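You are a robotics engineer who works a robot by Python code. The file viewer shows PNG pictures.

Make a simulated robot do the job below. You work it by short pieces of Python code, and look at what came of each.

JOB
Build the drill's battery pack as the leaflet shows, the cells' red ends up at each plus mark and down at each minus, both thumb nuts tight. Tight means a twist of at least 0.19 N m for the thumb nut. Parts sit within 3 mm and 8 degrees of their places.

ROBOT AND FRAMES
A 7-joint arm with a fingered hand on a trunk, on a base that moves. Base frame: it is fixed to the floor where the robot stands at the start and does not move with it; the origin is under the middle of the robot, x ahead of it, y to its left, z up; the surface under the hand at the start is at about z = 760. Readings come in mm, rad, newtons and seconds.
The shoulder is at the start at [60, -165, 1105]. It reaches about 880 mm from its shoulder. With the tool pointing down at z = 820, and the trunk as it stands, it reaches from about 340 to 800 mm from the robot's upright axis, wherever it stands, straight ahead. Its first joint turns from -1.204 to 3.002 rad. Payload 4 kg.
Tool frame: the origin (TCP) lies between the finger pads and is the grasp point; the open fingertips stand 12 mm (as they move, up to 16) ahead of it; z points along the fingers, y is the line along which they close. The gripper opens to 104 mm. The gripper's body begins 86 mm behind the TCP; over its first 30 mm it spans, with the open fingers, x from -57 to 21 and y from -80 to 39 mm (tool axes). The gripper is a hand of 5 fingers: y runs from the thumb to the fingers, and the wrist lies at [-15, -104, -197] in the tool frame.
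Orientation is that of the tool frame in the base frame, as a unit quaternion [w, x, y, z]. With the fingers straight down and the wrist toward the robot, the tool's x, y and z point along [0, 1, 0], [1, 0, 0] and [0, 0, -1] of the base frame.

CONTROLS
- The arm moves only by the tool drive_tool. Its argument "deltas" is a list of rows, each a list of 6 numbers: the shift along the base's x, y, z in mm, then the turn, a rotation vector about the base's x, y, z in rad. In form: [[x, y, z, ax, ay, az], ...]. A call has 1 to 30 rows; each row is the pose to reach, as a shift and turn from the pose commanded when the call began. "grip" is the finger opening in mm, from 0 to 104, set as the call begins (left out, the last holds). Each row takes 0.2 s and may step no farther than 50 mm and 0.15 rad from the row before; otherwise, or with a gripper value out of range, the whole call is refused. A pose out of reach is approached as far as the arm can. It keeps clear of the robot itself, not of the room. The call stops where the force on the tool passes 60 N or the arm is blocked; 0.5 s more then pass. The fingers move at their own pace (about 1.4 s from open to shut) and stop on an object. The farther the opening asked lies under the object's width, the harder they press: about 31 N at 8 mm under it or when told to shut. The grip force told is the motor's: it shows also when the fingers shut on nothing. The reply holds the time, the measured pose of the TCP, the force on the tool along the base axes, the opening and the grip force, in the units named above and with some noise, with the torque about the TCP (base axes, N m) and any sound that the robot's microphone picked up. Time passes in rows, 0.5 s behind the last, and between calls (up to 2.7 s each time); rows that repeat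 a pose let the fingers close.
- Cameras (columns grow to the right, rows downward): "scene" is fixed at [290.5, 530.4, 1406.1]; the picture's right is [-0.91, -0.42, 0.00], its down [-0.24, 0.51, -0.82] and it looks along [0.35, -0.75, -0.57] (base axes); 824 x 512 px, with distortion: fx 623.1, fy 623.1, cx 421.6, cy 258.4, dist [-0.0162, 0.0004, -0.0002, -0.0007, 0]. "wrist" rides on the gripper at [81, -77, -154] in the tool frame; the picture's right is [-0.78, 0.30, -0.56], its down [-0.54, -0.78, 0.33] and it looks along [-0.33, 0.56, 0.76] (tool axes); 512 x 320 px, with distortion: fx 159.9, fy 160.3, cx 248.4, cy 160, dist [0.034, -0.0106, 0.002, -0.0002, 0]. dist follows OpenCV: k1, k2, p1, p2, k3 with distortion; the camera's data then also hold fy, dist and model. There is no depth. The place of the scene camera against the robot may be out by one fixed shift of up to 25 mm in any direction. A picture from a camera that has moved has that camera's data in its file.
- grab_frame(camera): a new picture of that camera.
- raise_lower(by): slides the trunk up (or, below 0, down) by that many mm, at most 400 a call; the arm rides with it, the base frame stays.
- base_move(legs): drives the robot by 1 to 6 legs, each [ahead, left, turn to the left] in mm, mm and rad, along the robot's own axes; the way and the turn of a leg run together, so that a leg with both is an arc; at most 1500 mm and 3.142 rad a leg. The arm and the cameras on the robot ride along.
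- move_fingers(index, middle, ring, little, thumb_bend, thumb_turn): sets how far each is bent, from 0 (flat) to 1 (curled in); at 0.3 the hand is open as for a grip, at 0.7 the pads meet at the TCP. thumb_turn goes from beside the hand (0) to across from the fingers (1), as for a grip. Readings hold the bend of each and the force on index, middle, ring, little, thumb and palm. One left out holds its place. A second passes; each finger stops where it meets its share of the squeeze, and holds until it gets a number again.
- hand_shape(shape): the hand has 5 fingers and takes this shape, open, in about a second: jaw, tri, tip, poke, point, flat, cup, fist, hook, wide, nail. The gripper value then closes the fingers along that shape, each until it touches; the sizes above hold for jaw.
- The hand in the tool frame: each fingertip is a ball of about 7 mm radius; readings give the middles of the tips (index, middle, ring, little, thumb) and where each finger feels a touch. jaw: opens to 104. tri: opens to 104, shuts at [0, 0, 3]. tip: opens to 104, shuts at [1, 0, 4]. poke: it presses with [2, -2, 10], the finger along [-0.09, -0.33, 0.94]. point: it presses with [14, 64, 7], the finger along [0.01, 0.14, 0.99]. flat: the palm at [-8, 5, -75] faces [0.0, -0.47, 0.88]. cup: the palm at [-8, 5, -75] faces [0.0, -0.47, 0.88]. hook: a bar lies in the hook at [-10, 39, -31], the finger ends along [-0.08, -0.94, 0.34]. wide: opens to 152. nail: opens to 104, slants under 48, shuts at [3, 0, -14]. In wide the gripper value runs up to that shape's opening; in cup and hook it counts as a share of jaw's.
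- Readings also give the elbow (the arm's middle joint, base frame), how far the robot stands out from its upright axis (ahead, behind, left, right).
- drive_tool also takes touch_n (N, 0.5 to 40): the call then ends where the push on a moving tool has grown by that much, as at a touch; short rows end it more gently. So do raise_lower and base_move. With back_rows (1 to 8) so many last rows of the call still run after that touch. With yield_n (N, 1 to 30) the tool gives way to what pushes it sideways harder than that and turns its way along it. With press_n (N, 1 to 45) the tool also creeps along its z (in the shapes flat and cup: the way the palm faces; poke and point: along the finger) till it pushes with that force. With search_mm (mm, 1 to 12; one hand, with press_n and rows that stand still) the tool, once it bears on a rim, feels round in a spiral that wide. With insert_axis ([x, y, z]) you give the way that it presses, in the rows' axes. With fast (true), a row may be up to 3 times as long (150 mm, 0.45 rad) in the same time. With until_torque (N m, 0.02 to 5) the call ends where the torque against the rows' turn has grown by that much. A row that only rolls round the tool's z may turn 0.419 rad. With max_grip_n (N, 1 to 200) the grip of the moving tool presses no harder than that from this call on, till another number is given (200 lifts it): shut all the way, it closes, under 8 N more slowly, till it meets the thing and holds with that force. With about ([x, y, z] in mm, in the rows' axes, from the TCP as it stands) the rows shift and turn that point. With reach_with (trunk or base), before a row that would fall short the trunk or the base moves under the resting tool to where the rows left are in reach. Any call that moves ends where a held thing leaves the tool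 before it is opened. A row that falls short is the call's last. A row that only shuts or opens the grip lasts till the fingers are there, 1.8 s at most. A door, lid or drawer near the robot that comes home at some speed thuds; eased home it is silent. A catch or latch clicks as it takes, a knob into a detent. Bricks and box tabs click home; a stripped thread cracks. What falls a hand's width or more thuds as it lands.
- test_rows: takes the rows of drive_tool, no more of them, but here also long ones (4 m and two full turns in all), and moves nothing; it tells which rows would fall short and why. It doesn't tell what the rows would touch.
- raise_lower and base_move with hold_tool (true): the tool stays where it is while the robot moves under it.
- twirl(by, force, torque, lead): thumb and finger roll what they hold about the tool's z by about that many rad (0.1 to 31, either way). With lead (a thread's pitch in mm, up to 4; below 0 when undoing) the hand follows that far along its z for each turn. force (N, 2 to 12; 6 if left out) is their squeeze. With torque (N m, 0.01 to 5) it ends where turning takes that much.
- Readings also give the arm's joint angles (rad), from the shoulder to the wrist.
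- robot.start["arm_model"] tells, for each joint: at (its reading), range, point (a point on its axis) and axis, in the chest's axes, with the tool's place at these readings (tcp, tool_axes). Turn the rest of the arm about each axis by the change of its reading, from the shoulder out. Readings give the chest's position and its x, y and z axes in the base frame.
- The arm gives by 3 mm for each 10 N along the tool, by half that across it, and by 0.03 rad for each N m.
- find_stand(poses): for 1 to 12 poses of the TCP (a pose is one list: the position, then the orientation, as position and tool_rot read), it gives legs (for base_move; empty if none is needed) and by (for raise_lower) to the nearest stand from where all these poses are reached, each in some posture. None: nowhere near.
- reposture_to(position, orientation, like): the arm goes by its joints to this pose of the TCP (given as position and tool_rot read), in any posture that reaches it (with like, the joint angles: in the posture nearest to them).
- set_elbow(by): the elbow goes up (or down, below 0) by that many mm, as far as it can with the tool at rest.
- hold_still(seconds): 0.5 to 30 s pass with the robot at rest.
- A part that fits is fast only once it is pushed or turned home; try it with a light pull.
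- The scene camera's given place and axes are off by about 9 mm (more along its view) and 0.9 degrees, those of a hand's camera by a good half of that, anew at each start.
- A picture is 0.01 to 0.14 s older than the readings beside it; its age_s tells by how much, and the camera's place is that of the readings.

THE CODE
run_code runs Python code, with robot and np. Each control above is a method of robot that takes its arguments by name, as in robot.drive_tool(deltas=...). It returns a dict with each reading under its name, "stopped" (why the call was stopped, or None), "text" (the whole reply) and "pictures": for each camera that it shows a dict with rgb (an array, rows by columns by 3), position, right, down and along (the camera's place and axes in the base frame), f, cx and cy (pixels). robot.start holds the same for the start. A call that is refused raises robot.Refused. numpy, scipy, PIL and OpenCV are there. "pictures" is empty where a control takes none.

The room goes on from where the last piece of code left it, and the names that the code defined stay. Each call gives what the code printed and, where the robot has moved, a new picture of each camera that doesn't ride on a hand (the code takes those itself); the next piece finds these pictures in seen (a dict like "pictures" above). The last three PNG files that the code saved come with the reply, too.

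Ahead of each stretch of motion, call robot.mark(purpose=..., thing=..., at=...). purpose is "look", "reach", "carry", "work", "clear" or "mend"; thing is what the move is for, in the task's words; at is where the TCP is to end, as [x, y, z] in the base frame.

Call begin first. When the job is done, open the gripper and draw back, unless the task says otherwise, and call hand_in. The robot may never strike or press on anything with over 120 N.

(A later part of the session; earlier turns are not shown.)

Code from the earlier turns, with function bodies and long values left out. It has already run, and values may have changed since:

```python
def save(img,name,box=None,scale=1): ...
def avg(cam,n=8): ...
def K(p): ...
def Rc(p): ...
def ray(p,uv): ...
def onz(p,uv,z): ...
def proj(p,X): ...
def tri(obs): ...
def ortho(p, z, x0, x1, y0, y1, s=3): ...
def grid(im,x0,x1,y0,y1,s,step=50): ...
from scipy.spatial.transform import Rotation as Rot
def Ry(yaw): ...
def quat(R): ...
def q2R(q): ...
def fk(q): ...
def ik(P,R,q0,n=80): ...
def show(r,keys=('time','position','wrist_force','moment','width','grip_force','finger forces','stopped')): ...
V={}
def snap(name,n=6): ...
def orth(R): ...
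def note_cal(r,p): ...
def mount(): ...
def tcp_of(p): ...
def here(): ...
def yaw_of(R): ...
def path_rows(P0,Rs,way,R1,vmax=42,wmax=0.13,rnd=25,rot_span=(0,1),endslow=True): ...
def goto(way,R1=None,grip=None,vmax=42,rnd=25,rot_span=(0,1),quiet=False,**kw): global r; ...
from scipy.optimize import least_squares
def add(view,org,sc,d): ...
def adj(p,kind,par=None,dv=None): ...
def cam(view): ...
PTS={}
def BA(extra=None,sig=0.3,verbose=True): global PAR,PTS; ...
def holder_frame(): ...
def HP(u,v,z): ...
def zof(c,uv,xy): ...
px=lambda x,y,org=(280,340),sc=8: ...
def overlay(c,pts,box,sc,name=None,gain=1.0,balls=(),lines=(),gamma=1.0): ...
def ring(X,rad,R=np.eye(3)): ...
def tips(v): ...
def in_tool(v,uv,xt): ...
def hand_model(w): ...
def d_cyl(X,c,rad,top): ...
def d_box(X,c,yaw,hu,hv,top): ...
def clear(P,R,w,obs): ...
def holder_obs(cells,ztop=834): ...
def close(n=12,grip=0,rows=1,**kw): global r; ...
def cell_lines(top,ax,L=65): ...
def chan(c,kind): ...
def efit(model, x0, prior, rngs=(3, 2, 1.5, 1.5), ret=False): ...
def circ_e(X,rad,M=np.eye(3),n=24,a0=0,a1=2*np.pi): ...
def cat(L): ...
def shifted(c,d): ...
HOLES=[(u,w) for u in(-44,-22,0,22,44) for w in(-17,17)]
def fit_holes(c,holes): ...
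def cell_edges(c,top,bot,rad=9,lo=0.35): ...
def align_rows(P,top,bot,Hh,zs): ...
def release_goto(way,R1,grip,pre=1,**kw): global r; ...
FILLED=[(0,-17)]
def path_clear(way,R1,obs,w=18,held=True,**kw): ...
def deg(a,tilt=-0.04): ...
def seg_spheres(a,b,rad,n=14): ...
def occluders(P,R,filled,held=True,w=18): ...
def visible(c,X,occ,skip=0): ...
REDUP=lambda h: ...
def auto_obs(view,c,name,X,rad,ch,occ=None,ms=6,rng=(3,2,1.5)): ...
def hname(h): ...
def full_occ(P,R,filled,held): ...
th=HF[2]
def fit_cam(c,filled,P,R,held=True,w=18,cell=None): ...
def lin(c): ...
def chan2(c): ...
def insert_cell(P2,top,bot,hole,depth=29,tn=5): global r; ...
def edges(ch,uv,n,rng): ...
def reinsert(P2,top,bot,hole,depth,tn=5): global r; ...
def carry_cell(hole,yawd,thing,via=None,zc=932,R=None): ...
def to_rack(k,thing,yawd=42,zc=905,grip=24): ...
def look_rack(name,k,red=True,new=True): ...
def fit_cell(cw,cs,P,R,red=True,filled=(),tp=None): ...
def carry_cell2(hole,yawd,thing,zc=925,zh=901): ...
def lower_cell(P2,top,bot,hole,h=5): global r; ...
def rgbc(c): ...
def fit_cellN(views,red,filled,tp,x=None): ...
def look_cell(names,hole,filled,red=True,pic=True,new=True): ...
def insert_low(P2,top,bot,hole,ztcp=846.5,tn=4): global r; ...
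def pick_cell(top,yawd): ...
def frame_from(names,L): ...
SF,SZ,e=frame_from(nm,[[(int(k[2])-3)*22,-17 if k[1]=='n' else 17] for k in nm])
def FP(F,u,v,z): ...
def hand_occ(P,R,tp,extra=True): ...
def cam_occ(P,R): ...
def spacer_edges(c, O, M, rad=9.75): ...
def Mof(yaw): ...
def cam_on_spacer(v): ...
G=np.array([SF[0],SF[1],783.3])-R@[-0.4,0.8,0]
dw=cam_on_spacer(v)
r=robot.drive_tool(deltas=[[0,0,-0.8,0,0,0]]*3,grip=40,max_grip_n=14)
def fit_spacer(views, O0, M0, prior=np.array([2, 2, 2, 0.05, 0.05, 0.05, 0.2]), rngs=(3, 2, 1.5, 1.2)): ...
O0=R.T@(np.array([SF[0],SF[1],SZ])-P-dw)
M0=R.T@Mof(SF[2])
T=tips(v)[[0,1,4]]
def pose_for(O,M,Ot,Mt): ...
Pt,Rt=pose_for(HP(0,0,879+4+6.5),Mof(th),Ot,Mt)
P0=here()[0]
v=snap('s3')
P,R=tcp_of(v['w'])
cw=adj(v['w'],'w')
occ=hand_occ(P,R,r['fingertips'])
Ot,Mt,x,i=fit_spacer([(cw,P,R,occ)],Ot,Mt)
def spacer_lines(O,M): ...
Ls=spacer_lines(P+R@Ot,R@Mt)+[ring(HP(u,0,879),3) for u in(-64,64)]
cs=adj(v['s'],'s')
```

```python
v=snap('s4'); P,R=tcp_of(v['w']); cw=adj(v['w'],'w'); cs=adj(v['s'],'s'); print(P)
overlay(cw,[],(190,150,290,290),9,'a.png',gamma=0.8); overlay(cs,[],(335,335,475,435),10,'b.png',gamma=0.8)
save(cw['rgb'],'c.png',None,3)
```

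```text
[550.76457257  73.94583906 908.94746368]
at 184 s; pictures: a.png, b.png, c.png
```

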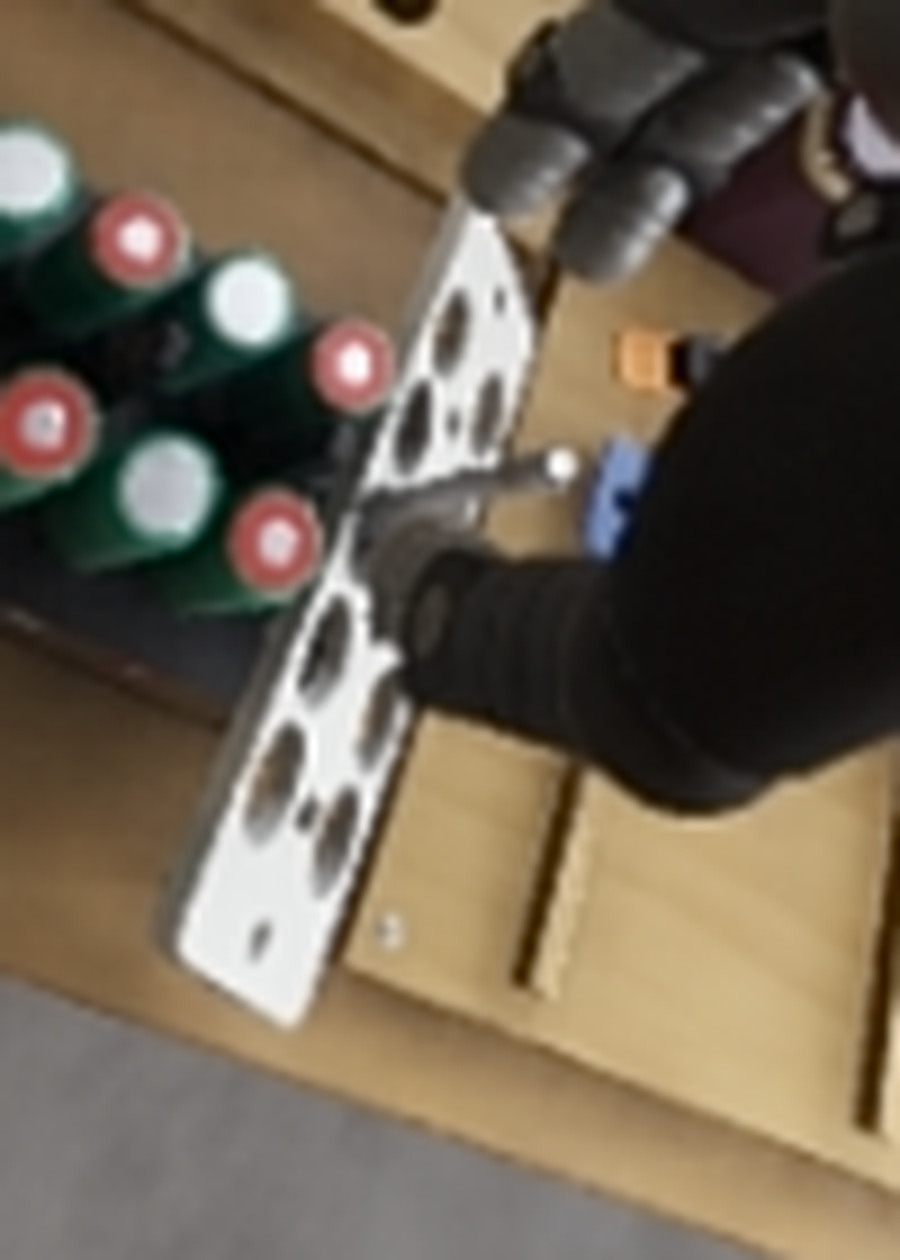

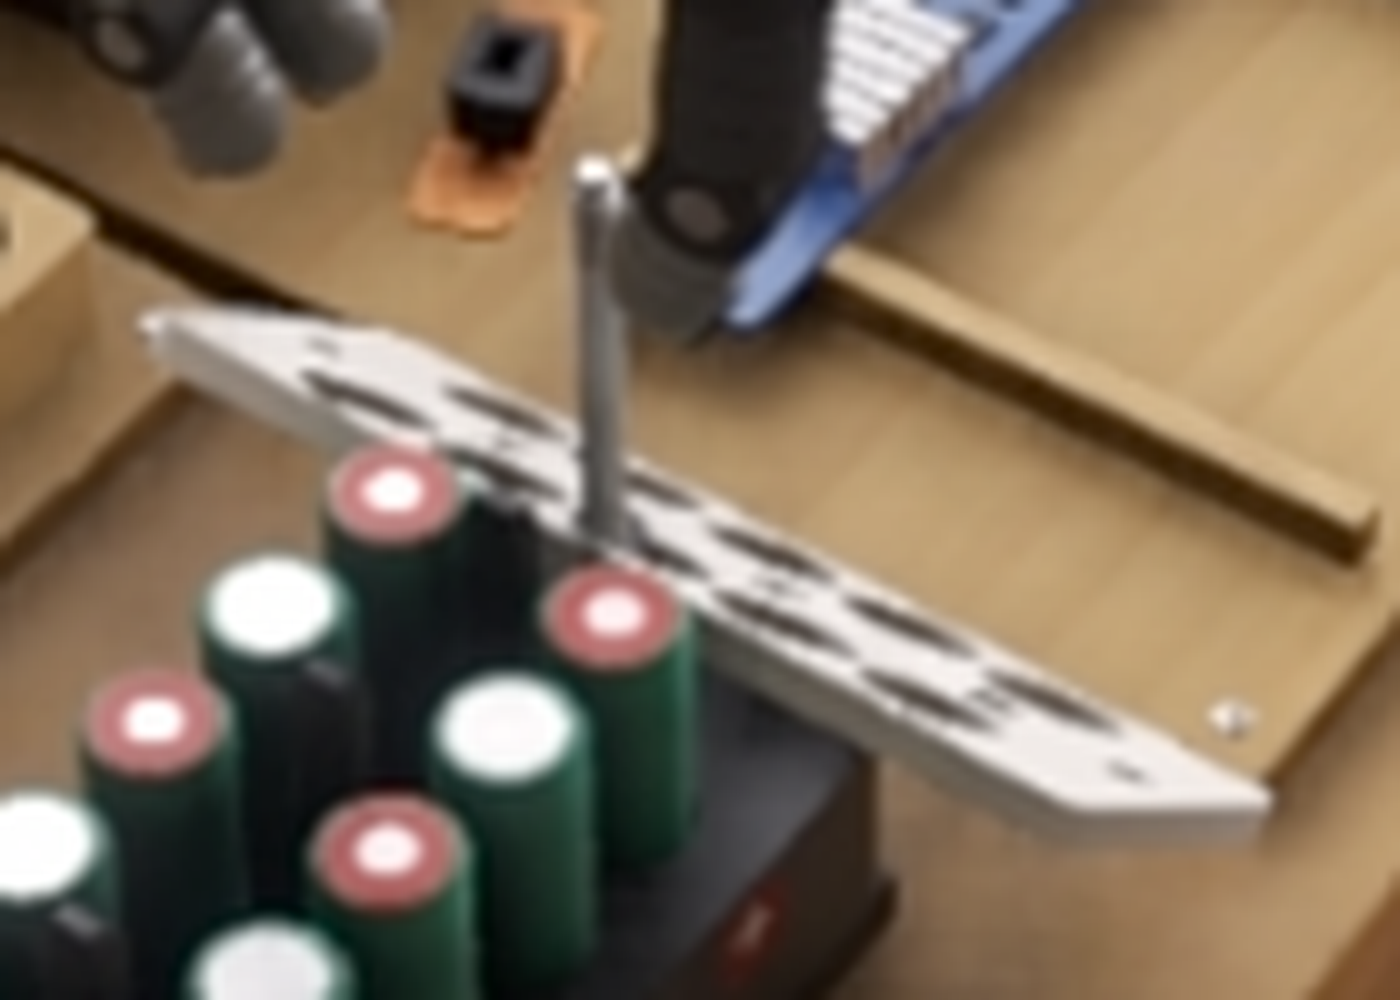

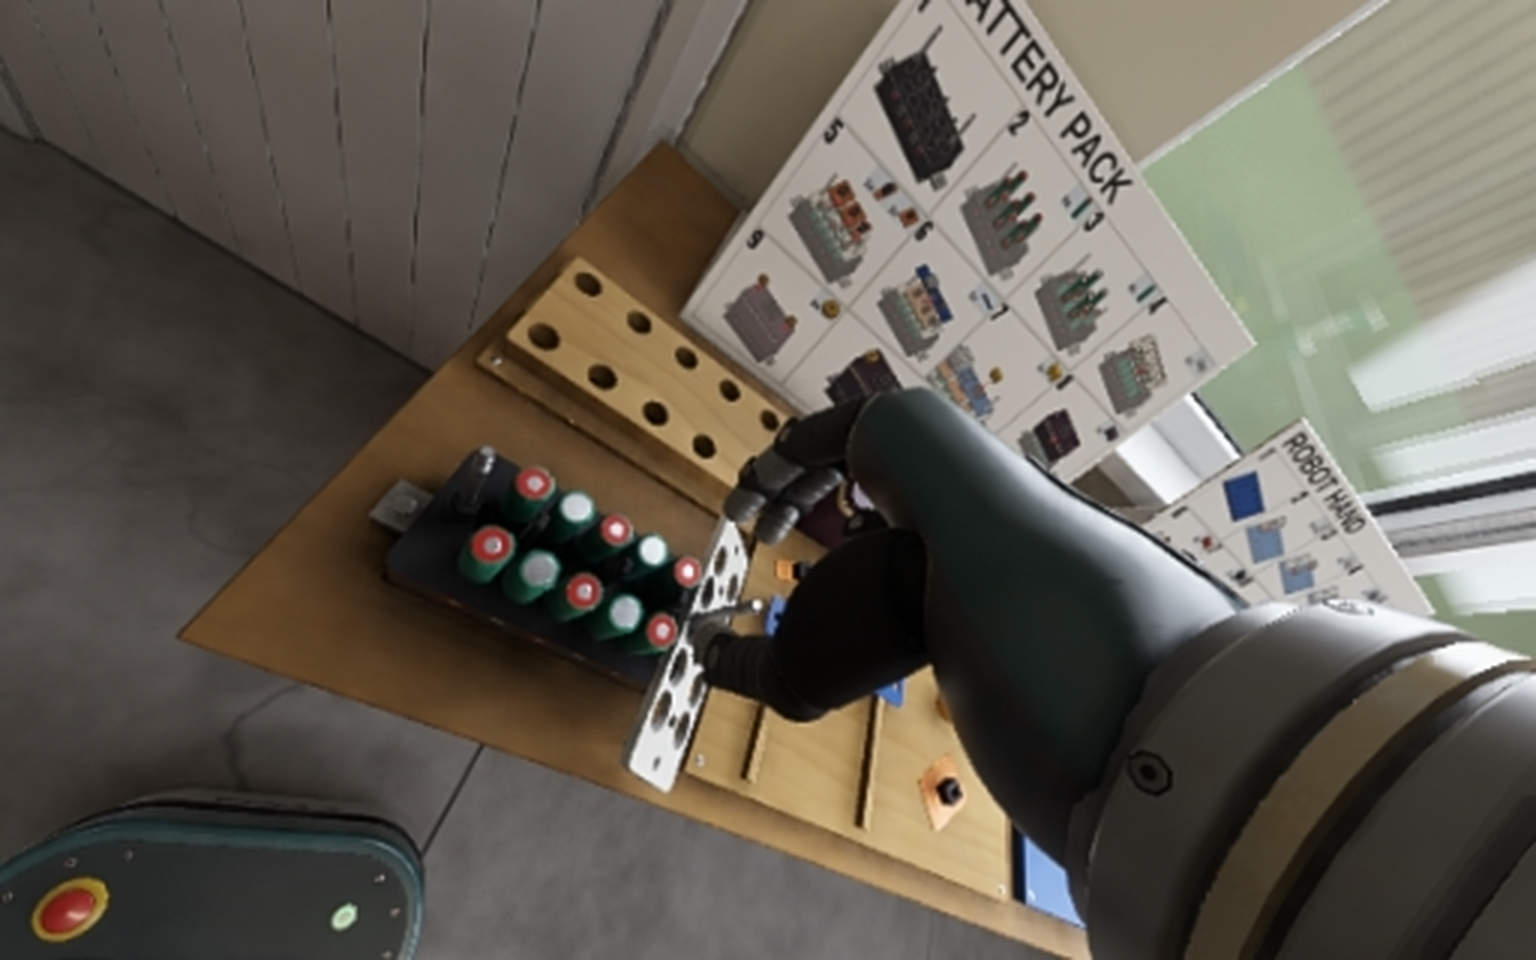

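```python
ps=lambda x,y:px(x,y,(335,335),10); pw_=lambda x,y:px(x,y,(190,150),9)
# unflipped: u toward the robot, v (left of u seen from above is -v ...) 
ob=[(cs,(-44,-17),ps(365,398)),(cs,(22,-17),ps(785,622)),(cs,(44,-17),ps(930,700)),(cs,(-44,17),ps(500,412)),(cs,(0,17),ps(770,553)),(cs,(22,17),ps(912,625)),(cs,(44,17),ps(1055,700)),(cs,(-64,0),ps(322,346)),(cs,(64,0),ps(1128,772)),
    (cw,(-44,-17),pw_(450,332)),(cw,(-22,-17),pw_(413,427)),(cw,(22,-17),pw_(326,648)),(cw,(44,-17),pw_(274,782)),(cw,(-44,17),pw_(487,413)),(cw,(44,17),pw_(336,842)),(cw,(-64,0),pw_(499,301)),(cw,(64,0),pw_(260,938))]
def fit_cam2(v):
    cw=adj(v['w'],'w'); P,R=tcp_of(v['w']); occ=hand_occ(P,R,v['r']['fingertips']); occ=cat([occ]+[seg_spheres(HP(u,0,800),HP(u,0,877),4,25) for u in(-64,64)])
    E=cat([circ_e(HP(*h,833.7),7.1,n=20) for h in HOLES if REDUP(h)]); m_=visible(cw,E[0],occ); ch=chan(cw,'red')
    x,i=efit(lambda x:[(shifted(cw,x),ch,*[e[m_] for e in E],8)],np.zeros(3),np.array([1.5,1.5,.7]),(2.5,1.5,1.5)); print('cam on cells',np.round(x,2),i); return x
dw=fit_cam2(v); cw2=shifted(cw,dw)
M00=Rot.from_rotvec([0.6,0,0]).as_matrix()@Mof(th-np.pi/2)
def f(x): 
    M=Rot.from_rotvec(x[3:]).as_matrix()@M00
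    return np.concatenate([proj(cw2 if c is cw else c,x[:3]+M@[l[0],l[1],0])[0]-uv for c,l,uv in ob])
o=least_squares(f,[545,30,815,0,0,0]); Os=o.x[:3]; Ms=Rot.from_rotvec(o.x[3:]).as_matrix()@M00
print(np.round(Os,1),np.round(Ms,3),np.round(o.fun,1))
Mh=Mof(th); print('in holder frame',np.round(Mh.T@(Os-HP(0,0,0)),1)); print(np.round(Mh.T@Ms,3))
for l in [(-72,-29),(72,-29),(72,29),(-72,29),(0,-17),(0,-29),(0,29)]: print(l,np.round(Mh.T@(Os+Ms@[l[0],l[1],0]-HP(0,0,0)),1))
def plate_lines(O,M,t=5): return spacer_lines(O,M)+[np.array([O+M@[a,b,z] for a,b in[(-72,-29),(72,-29),(72,29),(-72,29),(-72,-29)]]) for z in(0,-t)]
overlay(cw2,[],(190,150,290,290),9,'a.png',gamma=0.8,lines=plate_lines(Os,Ms)); overlay(cs,[],(335,335,475,435),10,'b.png',gamma=0.8,lines=plate_lines(Os,Ms))
```

```text
cam on cells [ 0.86  1.73 -0.7 ] (120, 120, 0.13)
[544.2  31.2 804.8] [[-0.979 -0.174 -0.107]
 [ 0.202 -0.733 -0.649]
 [ 0.034 -0.657  0.753]] [ 0.2  0.4 -0.3  0.  -0.1 -0.   0.4  0.1  0.1 -0.  -0.2  0.  -0.2  0.  -0.3 -0.1 -0.1 -0.1  0.1  0.   0.1  0.2  0.   0.4  0.1  0.1  0.1  0.1 -0.  -0.2  0.1
 -0.5 -0.1  0.2]
in holder frame [ 80.4  -4.1 804.8]
[[-0.038  0.752  0.658]
 [-0.999 -0.051  0.001]
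 [ 0.034 -0.657  0.753]]
(-72, -29) [ 61.4  69.3 821.4]
(72, -29) [ 55.9 -74.5 826.3]
(72, 29) [ 99.5 -77.5 788.2]
(-72, 29) [105.   66.3 783.3]
(0, -17) [ 67.6  -3.2 816. ]
(0, -29) [ 58.6  -2.6 823.9]
(0, 29) [102.2  -5.6 785.8]
at 184 s; pictures: a.png, b.png
```

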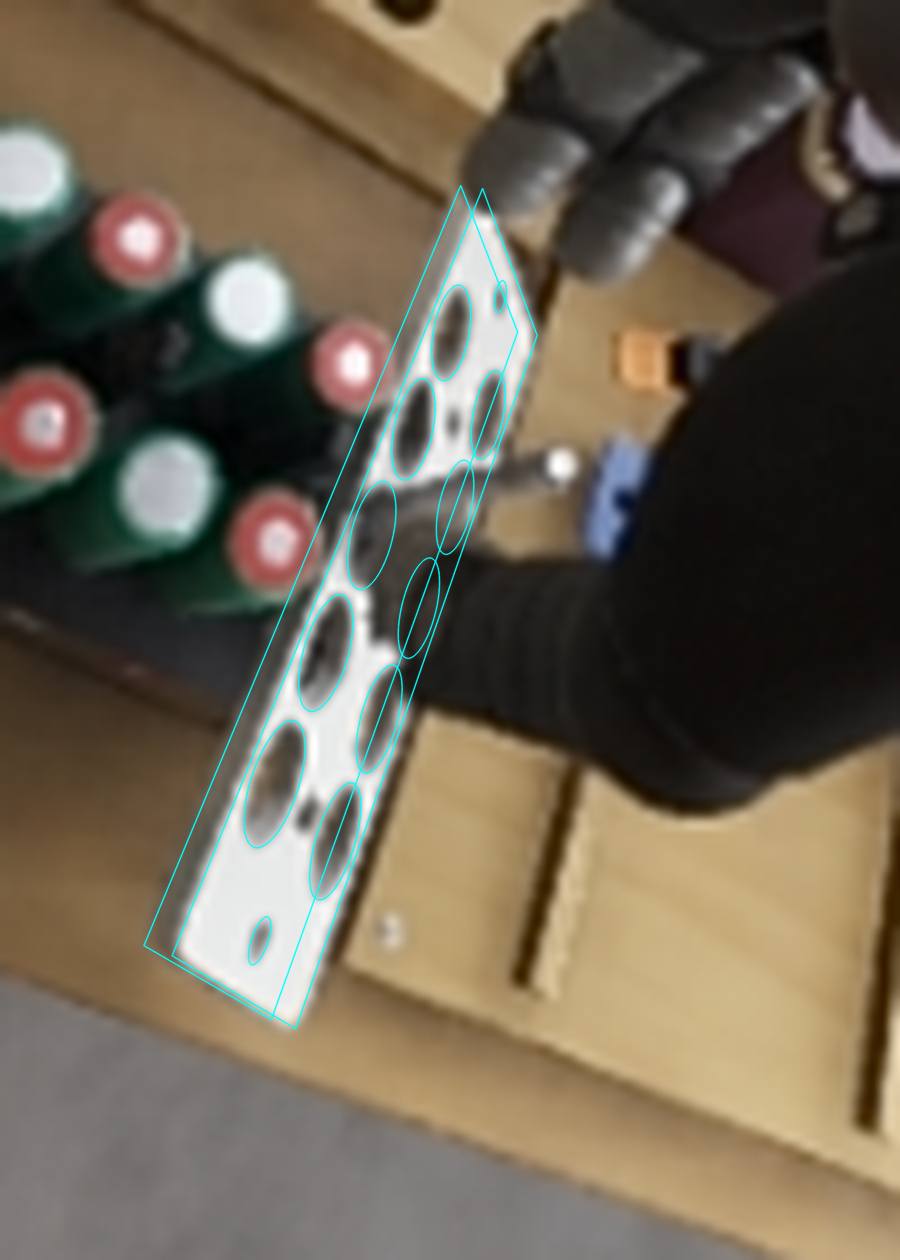

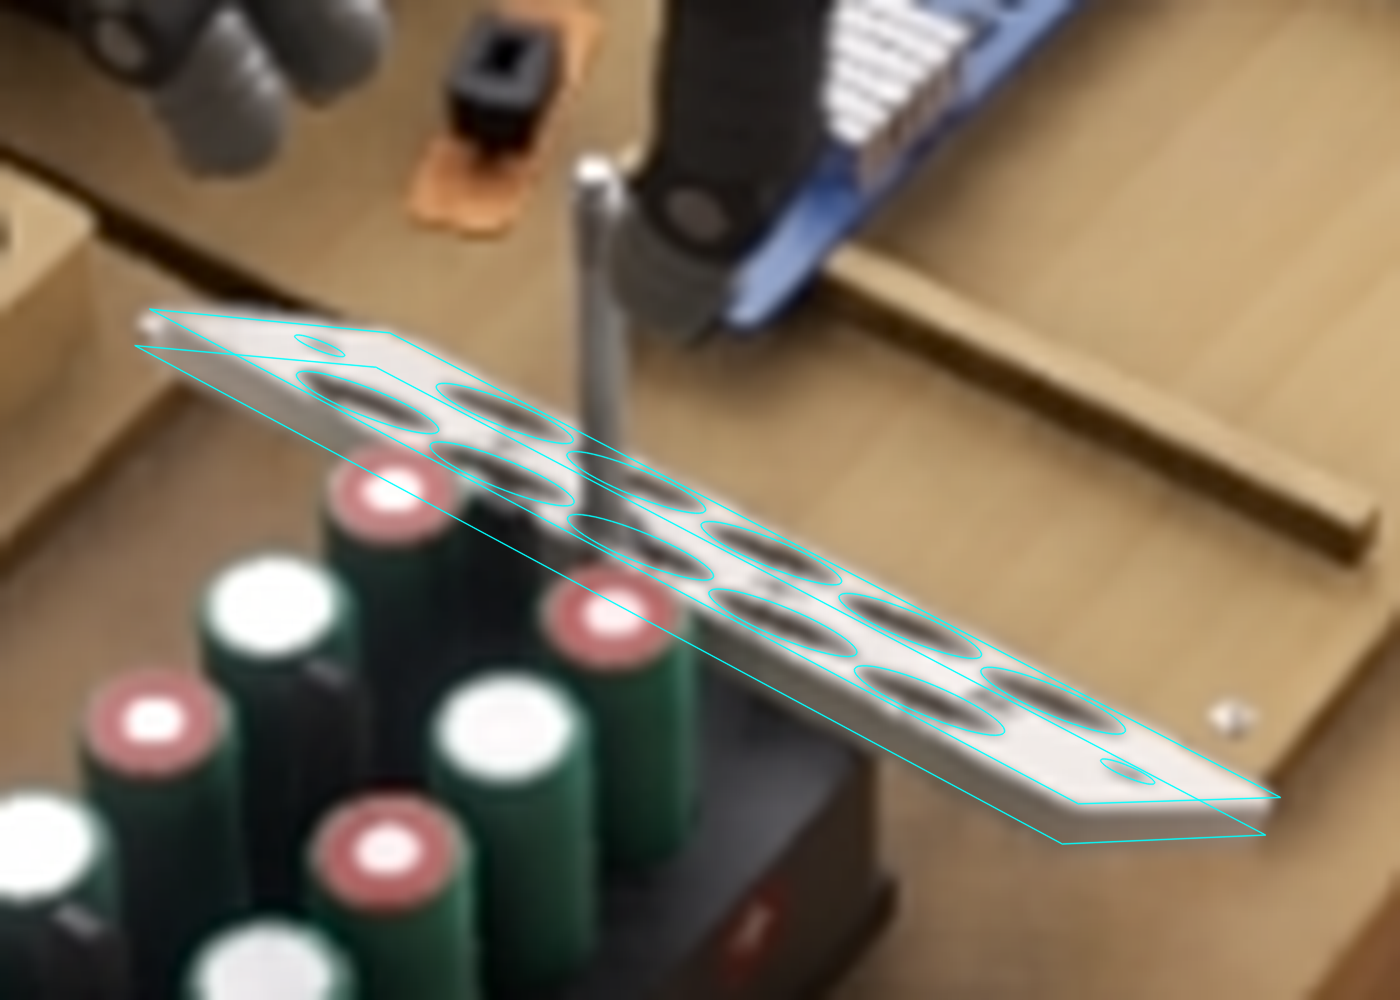

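```python
D=np.diag([-1,1,-1.])
def chest(): return np.array(r['chest position']),np.array(r['chest axes']).T
def ik_chain(poses,q=None,verbose=True):
    C,Rcst=chest(); q=np.array(r['joint angles']) if q is None else q; out=[]
    for P,R in poses:
        q,e,m,pts=ik(Rcst.T@(np.array(P)-C),Rcst.T@R,q,200); out.append(q)
        if verbose: print(np.round(P),np.round(q,2),'err %.1f margin %.2f'%(e,m),'elbow',np.round(Rcst@pts[3]+C),'wrist',np.round(Rcst@pts[5]+C))
    return out
Rg=Ms@D; Pg=Os+Ms@[-42,0,-2.5]-Rg@[-0.4,-1.5,3.6]; print(np.round(Pg,1),r['joint angles'],r['chest position'])
P0,R0_=here()
def slerp(Ra,Rb,t): return Rot.from_rotvec(Rot.from_matrix(Rb@Ra.T).as_rotvec()*t).as_matrix()@Ra
Pa=Pg-Rg@[0,0,70]
seq=[(P0+(Pa-P0)*t,slerp(R0_,Rg,t)) for t in np.linspace(0,1,6)]+[(Pg,Rg)]
Rl=Ry(th-np.pi/2)
seq+=[(Pg+[0,0,25],slerp(Rg,Rl,0.3)),(Pg+[0,0,60],slerp(Rg,Rl,0.3)),(Pg+[0,0,110],slerp(Rg,Rl,0.3)),(HP(20,0,915),slerp(slerp(Rg,Rl,0.3),Ry(th),0.5)),(HP(-42,0,900),Ry(th)),(HP(-42,0,824),Ry(th))]
qs=ik_chain(seq)
def test(P,R,n=1):
    P0,Rs=here(); t=robot.test_rows(deltas=[list(np.array(P)-P0)+list(Rot.from_matrix(R@Rs.T).as_rotvec())]); print(t['text'])
test(Pa,Rg); test(Pg,Rg); test(Pg+[0,0,100],Rg)
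```

```text
[585.3  20.9 803.2] [-0.197, 0.274, -0.26, 2.22, -0.112, -1.391, 0.531] [149.1, 209.9, 1334.8]
[551.  74. 909.] [-0.05  0.59 -0.53  2.22 -0.01 -1.42  0.9 ] err 0.1 margin 0.30 elbow [ 212. -133. 1047.] wrist [ 446.   77. 1107.]
[556.  54. 898.] [ 0.27  0.86 -0.87  2.15  0.24 -1.46  1.5 ] err 0.1 margin 0.37 elbow [ 283. -198. 1113.] wrist [ 473.   60. 1106.]
[562.  35. 888.] [ 0.36  0.91 -0.91  2.06  0.45 -1.46  1.79] err 0.1 margin 0.45 elbow [ 297. -211. 1134.] wrist [ 500.   36. 1103.]
[567.  15. 877.] [ 0.34  0.92 -0.83  1.97  0.63 -1.45  1.98] err 0.1 margin 0.54 elbow [ 293. -213. 1135.] wrist [ 525.    5. 1097.]
[572.  -5. 867.] [ 0.3   0.92 -0.72  1.86  0.8  -1.43  2.13] err 0.1 margin 0.57 elbow [ 286. -214. 1133.] wrist [ 545.  -32. 1087.]
[578. -25. 856.] [ 0.25  0.92 -0.62  1.75  0.97 -1.41  2.27] err 0.1 margin 0.59 elbow [ 277. -214. 1130.] wrist [ 560.  -73. 1074.]
[585.  21. 803.] [ 0.17  0.64 -0.49  1.62  0.73 -1.47  2.19] err 0.1 margin 0.54 elbow [ 273. -147. 1064.] wrist [ 568.  -28. 1021.]
[585.  21. 828.] [ 0.26  0.62 -0.59  1.71  0.57 -1.69  2.32] err 0.1 margin 0.32 elbow [ 297. -140. 1066.] wrist [ 574.   19. 1052.]
[585.  21. 863.] [ 0.38  0.75 -0.74  1.79  0.72 -1.69  2.45] err 0.1 margin 0.31 elbow [ 318. -172. 1101.] wrist [ 574.   19. 1087.]
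[585.  21. 913.] [ 0.63  0.9  -0.99  1.9   0.94 -1.67  2.6 ] err 0.1 margin 0.34 elbow [ 349. -207. 1160.] wrist [ 575.   19. 1137.]
[558.  90. 915.] [ 0.71  0.81 -1.28  2.11  0.53 -1.7   2.19] err 0.1 margin 0.31 elbow [ 375. -183. 1150.] wrist [ 500.  112. 1130.]
[568. 151. 900.] [ 0.23  0.54 -0.89  2.1  -0.06 -1.52  1.14] err 0.1 margin 0.41 elbow [ 290. -112. 1046.] wrist [ 463.  154. 1097.]
[568. 151. 824.] [ 0.06  0.42 -0.77  1.9  -0.21 -1.29  1.06] err 0.0 margin 0.62 elbow [ 241.  -78. 1021.] wrist [ 463.  154. 1021.]
every row is in reach
fingertips at the last pose, as now bent (base frame): [[582.0, -46.0, 835.0], [565.0, -42.0, 836.0], [549.0, -53.0, 904.0], [538.0, -54.0, 909.0], [583.0, -5.0, 872.0]]
every row is in reach
fingertips at the last pose, as now bent (base frame): [[589.0, 0.0, 782.0], [572.0, 3.0, 783.0], [556.0, -8.0, 851.0], [545.0, -9.0, 857.0], [591.0, 41.0, 819.0]]
every row is in reach
fingertips at the last pose, as now bent (base frame): [[589.0, 0.0, 882.0], [572.0, 3.0, 883.0], [556.0, -8.0, 951.0], [545.0, -9.0, 957.0], [591.0, 41.0, 919.0]]
at 184 s; pictures: scene
```

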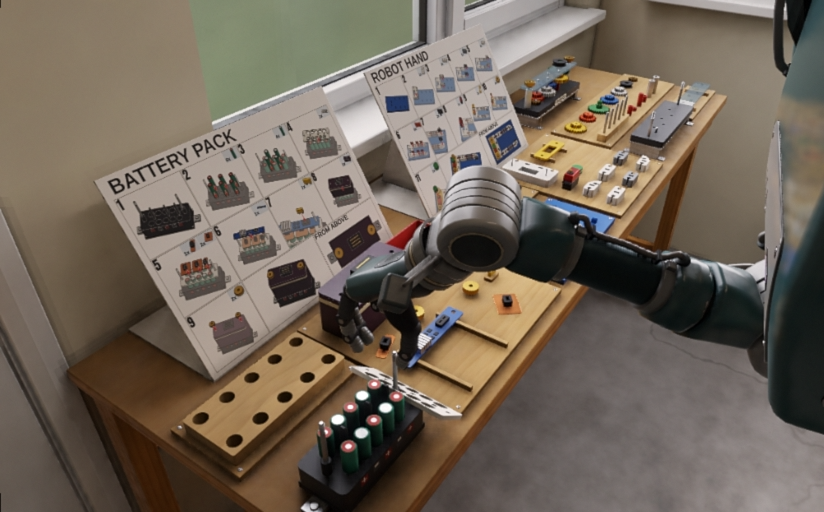

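```python
def d_plate(X,O,M,h=(72,29),t=5):
    q=(X-O)@M; return np.sqrt(np.maximum(abs(q[:,0])-h[0],0)**2+np.maximum(abs(q[:,1])-h[1],0)**2+np.maximum(abs(q[:,2]+t/2)-t/2,0)**2)
COV=(PTS['covL']+PTS['covR'])/2; dcv=PTS['covR']-PTS['covL']; cov_yaw=np.arctan2(dcv[0],-dcv[1]); print(COV,cov_yaw)
cover_obs=[lambda X:d_box(X,COV,cov_yaw,78,37,841),lambda X:d_box(X,COV,cov_yaw,24,17,852)]
def rows_clear(rows,tp,obs,P0=None,Rs=None):
    if P0 is None: P0,Rs=here()
    rows=np.r_[np.zeros((1,6)),rows]; out=[]
    for a,b in zip(rows[:-1],rows[1:]):
        m=99
        for t in (0.25,0.5,0.75,1):
            d=a+(b-a)*t; C,Rr=hand_occ(P0+d[:3],Rot.from_rotvec(d[3:]).as_matrix()@Rs,tp); m=min(m,min((f(C)-Rr+1.5).min() for f in obs))
        out.append(round(float(m),1))
    return out
tp68=[[7.4,40,4.3],[-9.5,41,3.9],[-25.3,-7,-54.8],[-35.8,-8.5,-62.2],[0.1,-40.5,2.4]]
obs=holder_obs(FILLED)+cover_obs+[lambda X:d_plate(X,Os,Ms),lambda X:X[:,2]-766.5]
P0,Rs=here(); Pb=Pg-Rg@[0,0,32]
rows=path_rows(P0,Rs,[[565,40,925],[577,-25,890],Pg-Rg@[0,0,62],Pb],Rg,rnd=22,rot_span=(0,0.72),wmax=0.14)
print(len(rows),rows_clear(rows,tp68,obs)); print(rows_clear(np.array([np.r_[(Pg-Pb)*t,0,0,0] for t in(.25,.5,.75,1)]),tp68,obs,Pb,Rg))
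```

```text
[ 685.22414791 -129.75468298  839.2364106 ] -0.11684918653570386
23 [38.5, 38.6, 39.3, 40.9, 43.7, 45.7, 44.0, 41.4, 38.4, 36.2, 35.4, 35.5, 37.3, 39.7, 41.3, 41.1, 38.8, 37.1, 35.2, 33.3, 30.4, 26.8, 24.0]
[16.8, 9.8, 4.0, -0.1]
at 184 s; pictures: none, as the robot has not moved
```

```python
robot.mark(purpose='mend',thing='white spacer plate',at=Pg.tolist())
r=robot.drive_tool(deltas=rows.tolist(),grip=68); show(r); print(r['fingertips'],r['joint angles'])
v=snap('s5'); P,R=tcp_of(v['w']); cw=adj(v['w'],'w'); cs=adj(v['s'],'s'); print(np.round(P-Pb,1),np.round(Rot.from_matrix(R@Rg.T).as_rotvec(),4))
occ=cat([hand_occ(P,R,r['fingertips']),seg_spheres(HP(64,0,800),HP(64,0,877),4.5,25)])
Ot,Mt,x,i=fit_spacer([(cw,P,R,occ)],R.T@(Os-P),R.T@Ms); print(np.round(Ot,2),np.round(x,3),i); print(np.round(Mt,3))
overlay(cw,[],(170,100,330,260),7,'a.png',lines=plate_lines(P+R@Ot,R@Mt),gamma=0.7,balls=[(t,7) for t in tips(v)[[0,1,4]]])
overlay(cs,[],(320,290,480,450),7,'b.png',lines=plate_lines(Os,Ms),gamma=0.7,balls=[(t,7) for t in tips(v)[[0,1,4]]])
C,Rr=hand_occ(Pg,Rg,r['fingertips'])
for j,f in enumerate(obs):
    d=f(C)-Rr+1.5
    if d.min()<6: print(j,round(d.min(),1),np.round(Rg.T@(C[d.argmin()]-Pg)))
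```

```text
time 189.2 | position [582.9, -3.7, 826.8] | wrist_force [0.7, 0.7, -0.9] | moment [0.01, 0.02, -0.01] | width 65.5 | grip_force 0.0 | finger forces [0.0, 0.0, 0.1, 0.0, 0.0, 0.0] | stopped None
[[9.6, 41.0, 3.2], [-9.3, 40.8, 4.0], [-24.9, -7.0, -56.0], [-35.8, -8.8, -62.1], [-0.4, -42.3, 3.3]] [0.054, 0.223, 0.079, 1.693, 0.295, -1.785, 1.74]
[ 0.2 -1.  -0.4] [-0.0044  0.0027  0.0017]
[-43.15  -1.5   33.07] [-0.383  1.156 -0.444  0.004  0.002  0.007  9.609] (112, 115, 0.07)
[[-1.    -0.007 -0.005]
 [-0.007  1.     0.009]
 [ 0.005  0.009 -1.   ]]
17 3.8 [ -0. -42.   3.]
18 0.0 [10. 41.  3.]
at 189 s; pictures: scene, a.png, b.png
```

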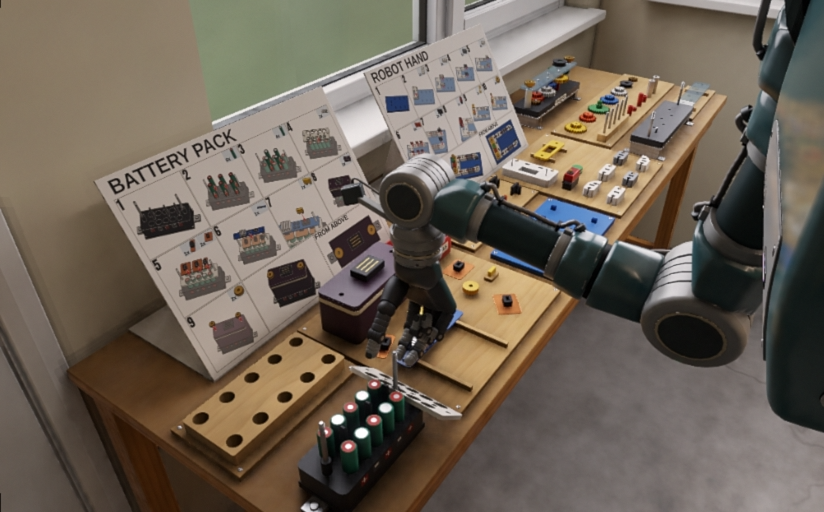

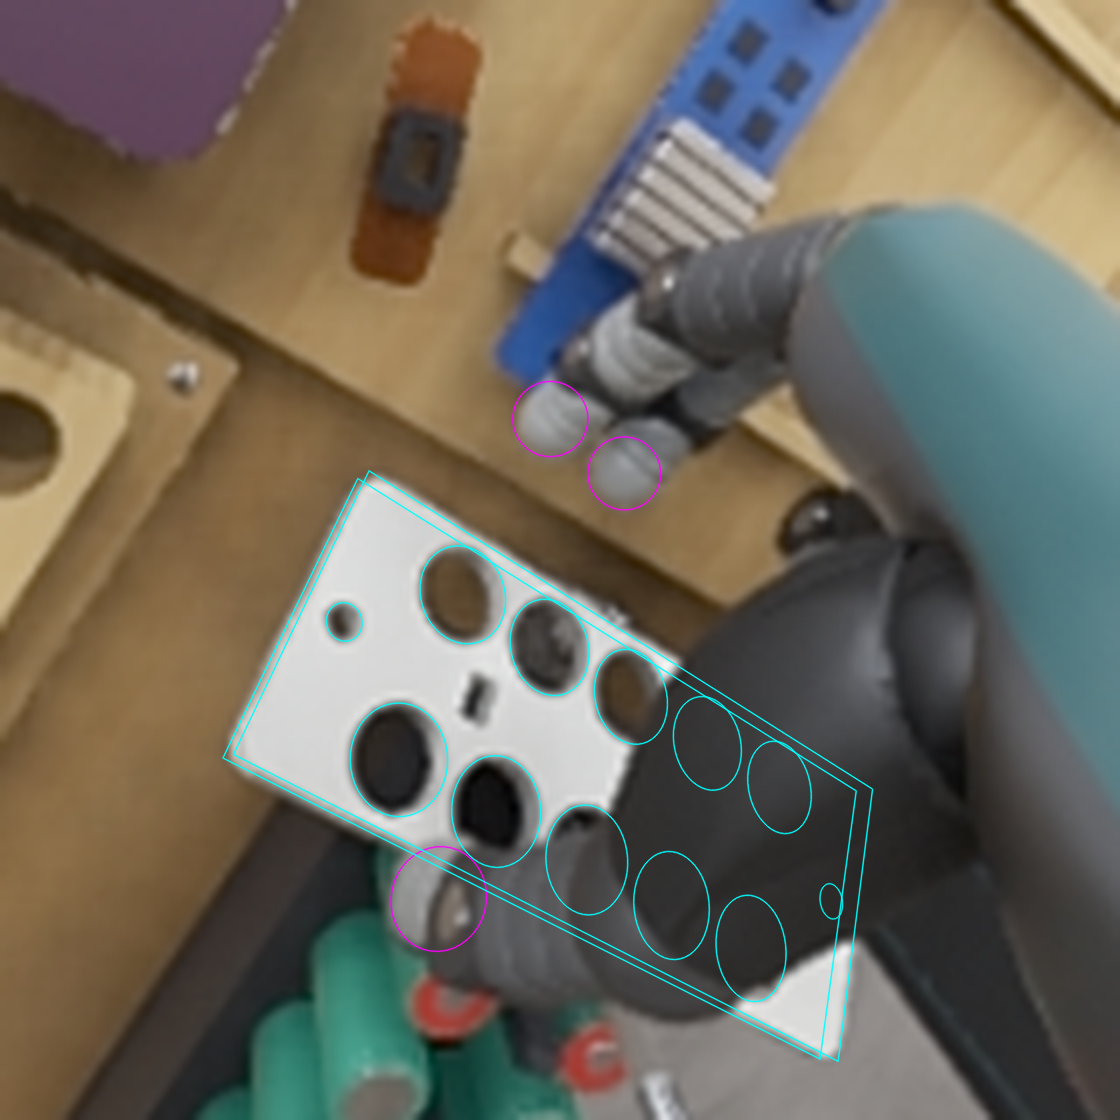

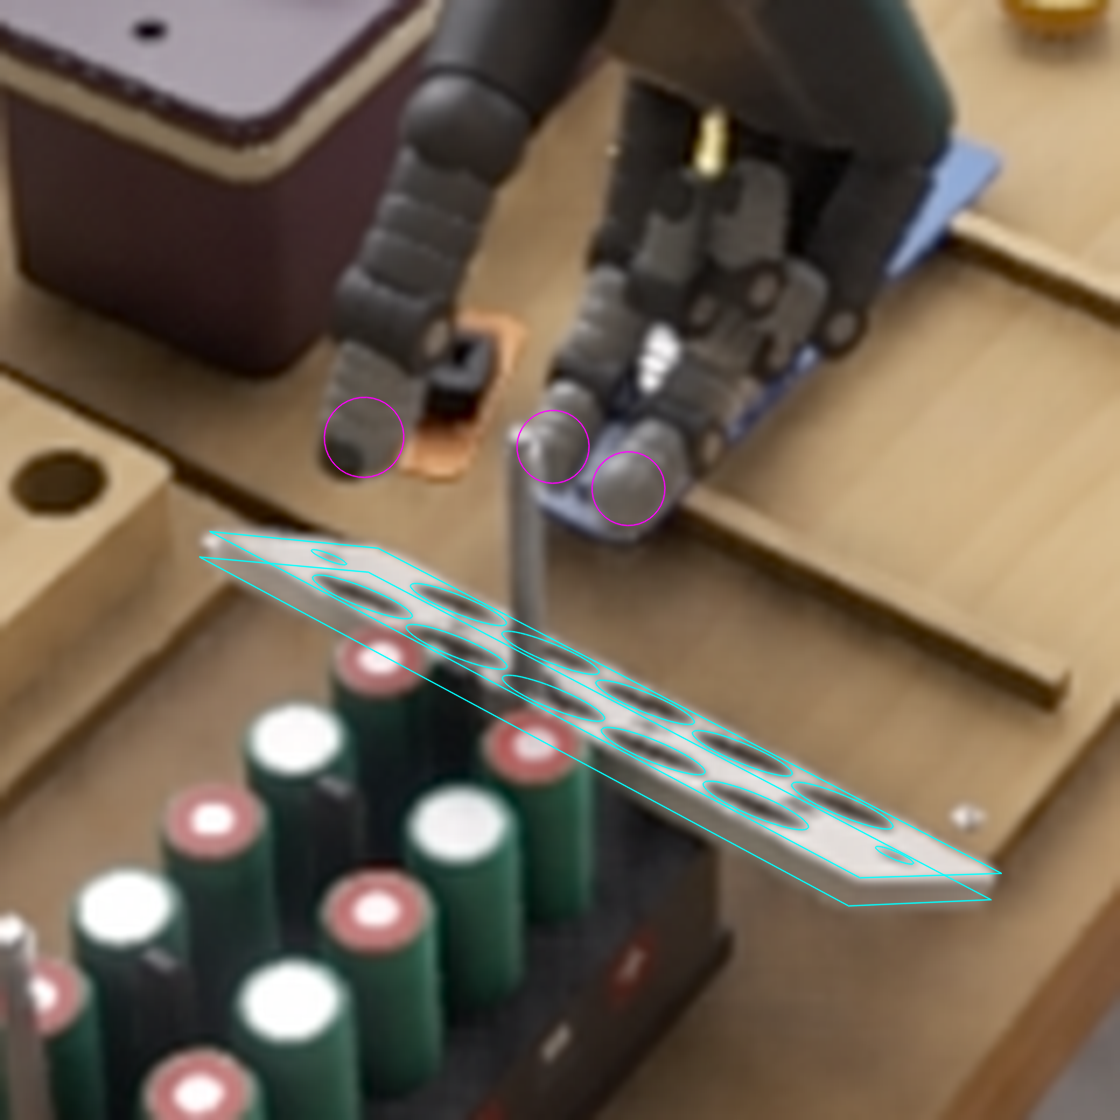

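```python
Mw=R@Mt; Ow=P+R@Ot; Rg=Mw@D; Pg=Ow+Mw@[-37,0,-2.5]-Rg@[-0.2,-0.9,3.6]
C,Rr=hand_occ(Pg,Rg,r['fingertips'])
for j,f in enumerate(obs[:-2]):
    d=f(C)-Rr+1.5
    if d.min()<8: print(j,round(d.min(),1),np.round(Rg.T@(C[d.argmin()]-Pg)))
rv=Rot.from_matrix(Rg@R.T).as_rotvec()
rows=[list(Pg-Rg@[0,0,h]-P)+list(rv) for h in(28,23,18,13,9,5,2,0)]
r=robot.drive_tool(deltas=rows,touch_n=3); show(r); print(r['fingertips'])
def look_plate(name,O0,M0,world=True,pic=True):
    v=snap(name,4); P,R=tcp_of(v['w']); cw=adj(v['w'],'w'); cs=adj(v['s'],'s')
    occ=cat([hand_occ(P,R,r['fingertips'])]+[seg_spheres(HP(u,0,800),HP(u,0,877),4.5,25) for u in(-64,64)])
    if world: O0,M0=R.T@(O0-P),R.T@M0
    Ot,Mt,x,i=fit_spacer([(cw,P,R,occ)],O0,M0); print('plate in tool',np.round(Ot,2),'rot',np.round(Rot.from_matrix(Mt@D).as_rotvec(),3),round(x[6],2),i)
    if pic:
        Ls=plate_lines(P+R@Ot,R@Mt); q=proj(cs,P+R@Ot)[0].astype(int); T=[(t,7) for t in tips(v)[[0,1,4]]]
        save(np.hstack([overlay(cw,[],(160,115,320,275),4.5,lines=Ls,gamma=0.7,balls=T),overlay(cs,[],(q[0]-80,q[1]-80,q[0]+80,q[1]+80),4.5,lines=Ls,gamma=0.7,balls=T)]),'a.png')
    return P,R,Ot,Mt
P,R,Ot,Mt=look_plate('s6',Ow,Mw)
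```

```text
6 1.9 [ -0. -42.   3.]
time 191.8 | position [579.9, 19.9, 805.5] | wrist_force [1.0, 1.1, 2.1] | moment [-0.06, -0.02, 0.0] | width 65.4 | grip_force 0.1 | finger forces [0.7, 1.1, 0.1, 0.0, 0.0, 0.0] | stopped stopped in row 8: the force on the tool changed by as much as was asked; the commanded pose now lies on the row's line, as far along as the tool got
   >> touch: [[9.0, 47.3, 5.9], [-8.2, 48.4, 6.9], -, -, -] / stopped in row 8: the force on the tool changed by as much as was asked; the commanded pose now lies on the row's line, as far along as the tool got
[[8.2, 40.0, 3.9], [-8.4, 40.3, 3.1], [-24.9, -7.0, -56.0], [-35.8, -8.8, -62.1], [-0.4, -42.3, 3.3]]
plate in tool [-37.6    0.21   1.44] rot [-0.006 -0.001 -0.002] 9.66 (107, 109, 0.07)
at 192 s; pictures: scene, a.png
```

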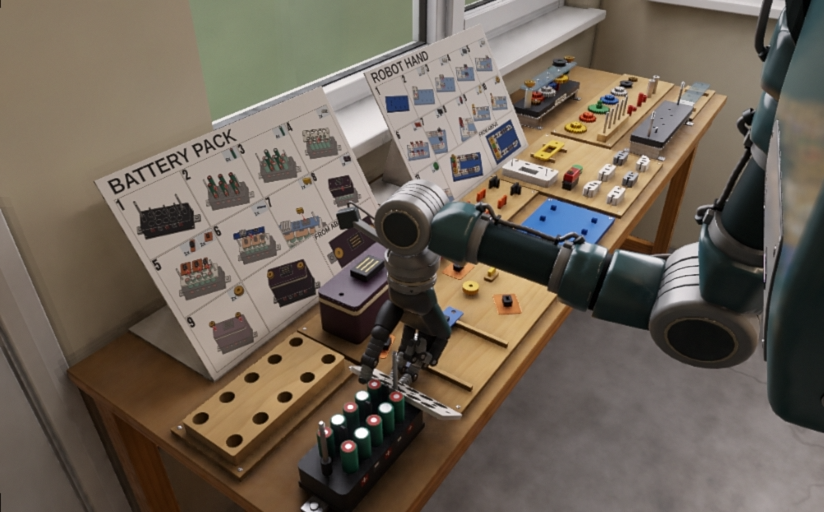

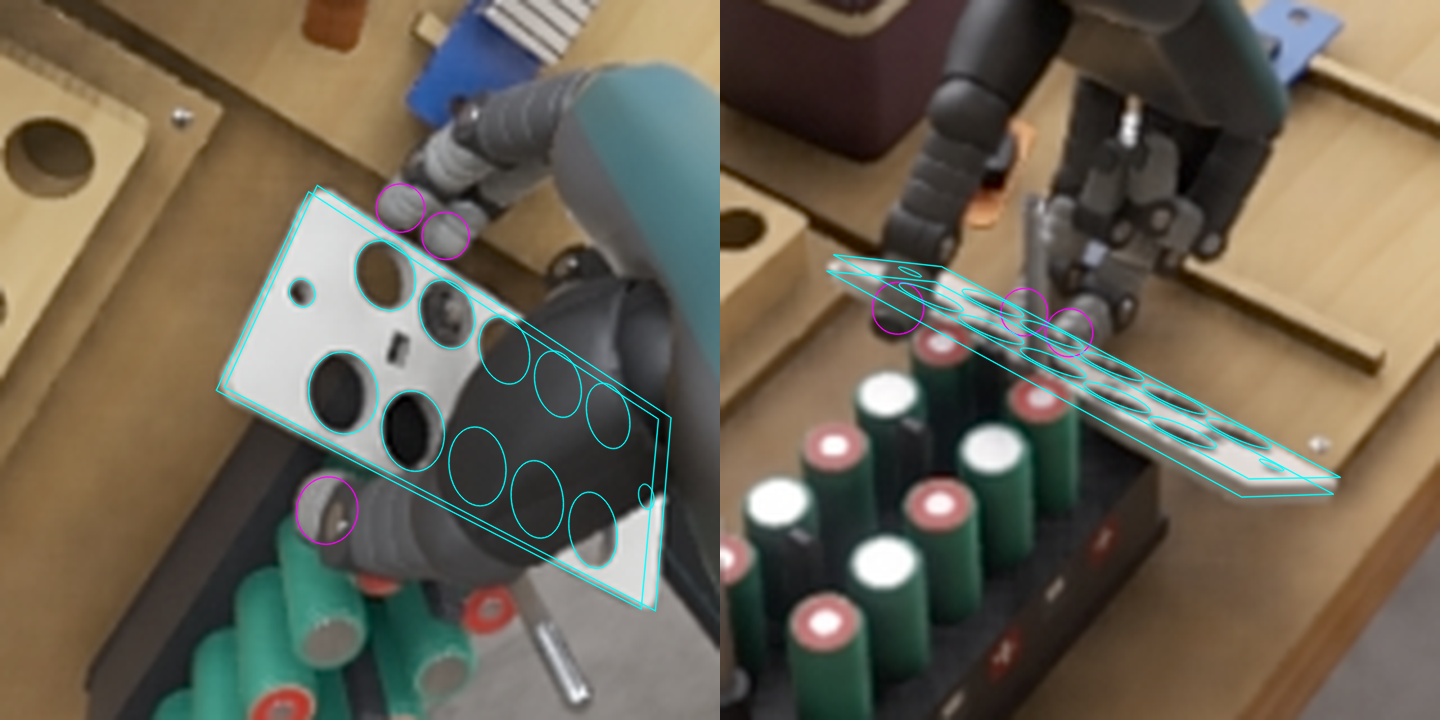

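```python
r=robot.drive_tool(deltas=[[0,0,0,0,0,0]]*3,grip=55,max_grip_n=9); show(r); print(r['fingertips'])
P,R,Ot,Mt=look_plate('s7',Ot,Mt,False)
```

```text
time 193.1 | position [579.9, 19.4, 805.2] | wrist_force [0.2, -0.5, 0.6] | moment [0.0, 0.0, 0.02] | width 55.6 | grip_force 2.0 | finger forces [2.1, 1.4, 0.0, 0.0, 3.4, 0.1] | stopped None
   >> mean force: [0.1, 0.22, 0.45] / touch: [[9.0, 29.6, 4.2], [-8.9, 29.4, 3.7], -, -, [0.6, -29.1, 2.2]]
[[9.5, 35.3, 4.0], [-9.1, 35.1, 4.0], [-24.5, -7.1, -61.4], [-35.4, -7.5, -67.8], [0.2, -35.2, 2.6]]
plate in tool [-38.89  -0.35   1.86] rot [-0.009 -0.004  0.035] 9.69 (108, 112, 0.07)
at 193 s; pictures: scene, a.png
```

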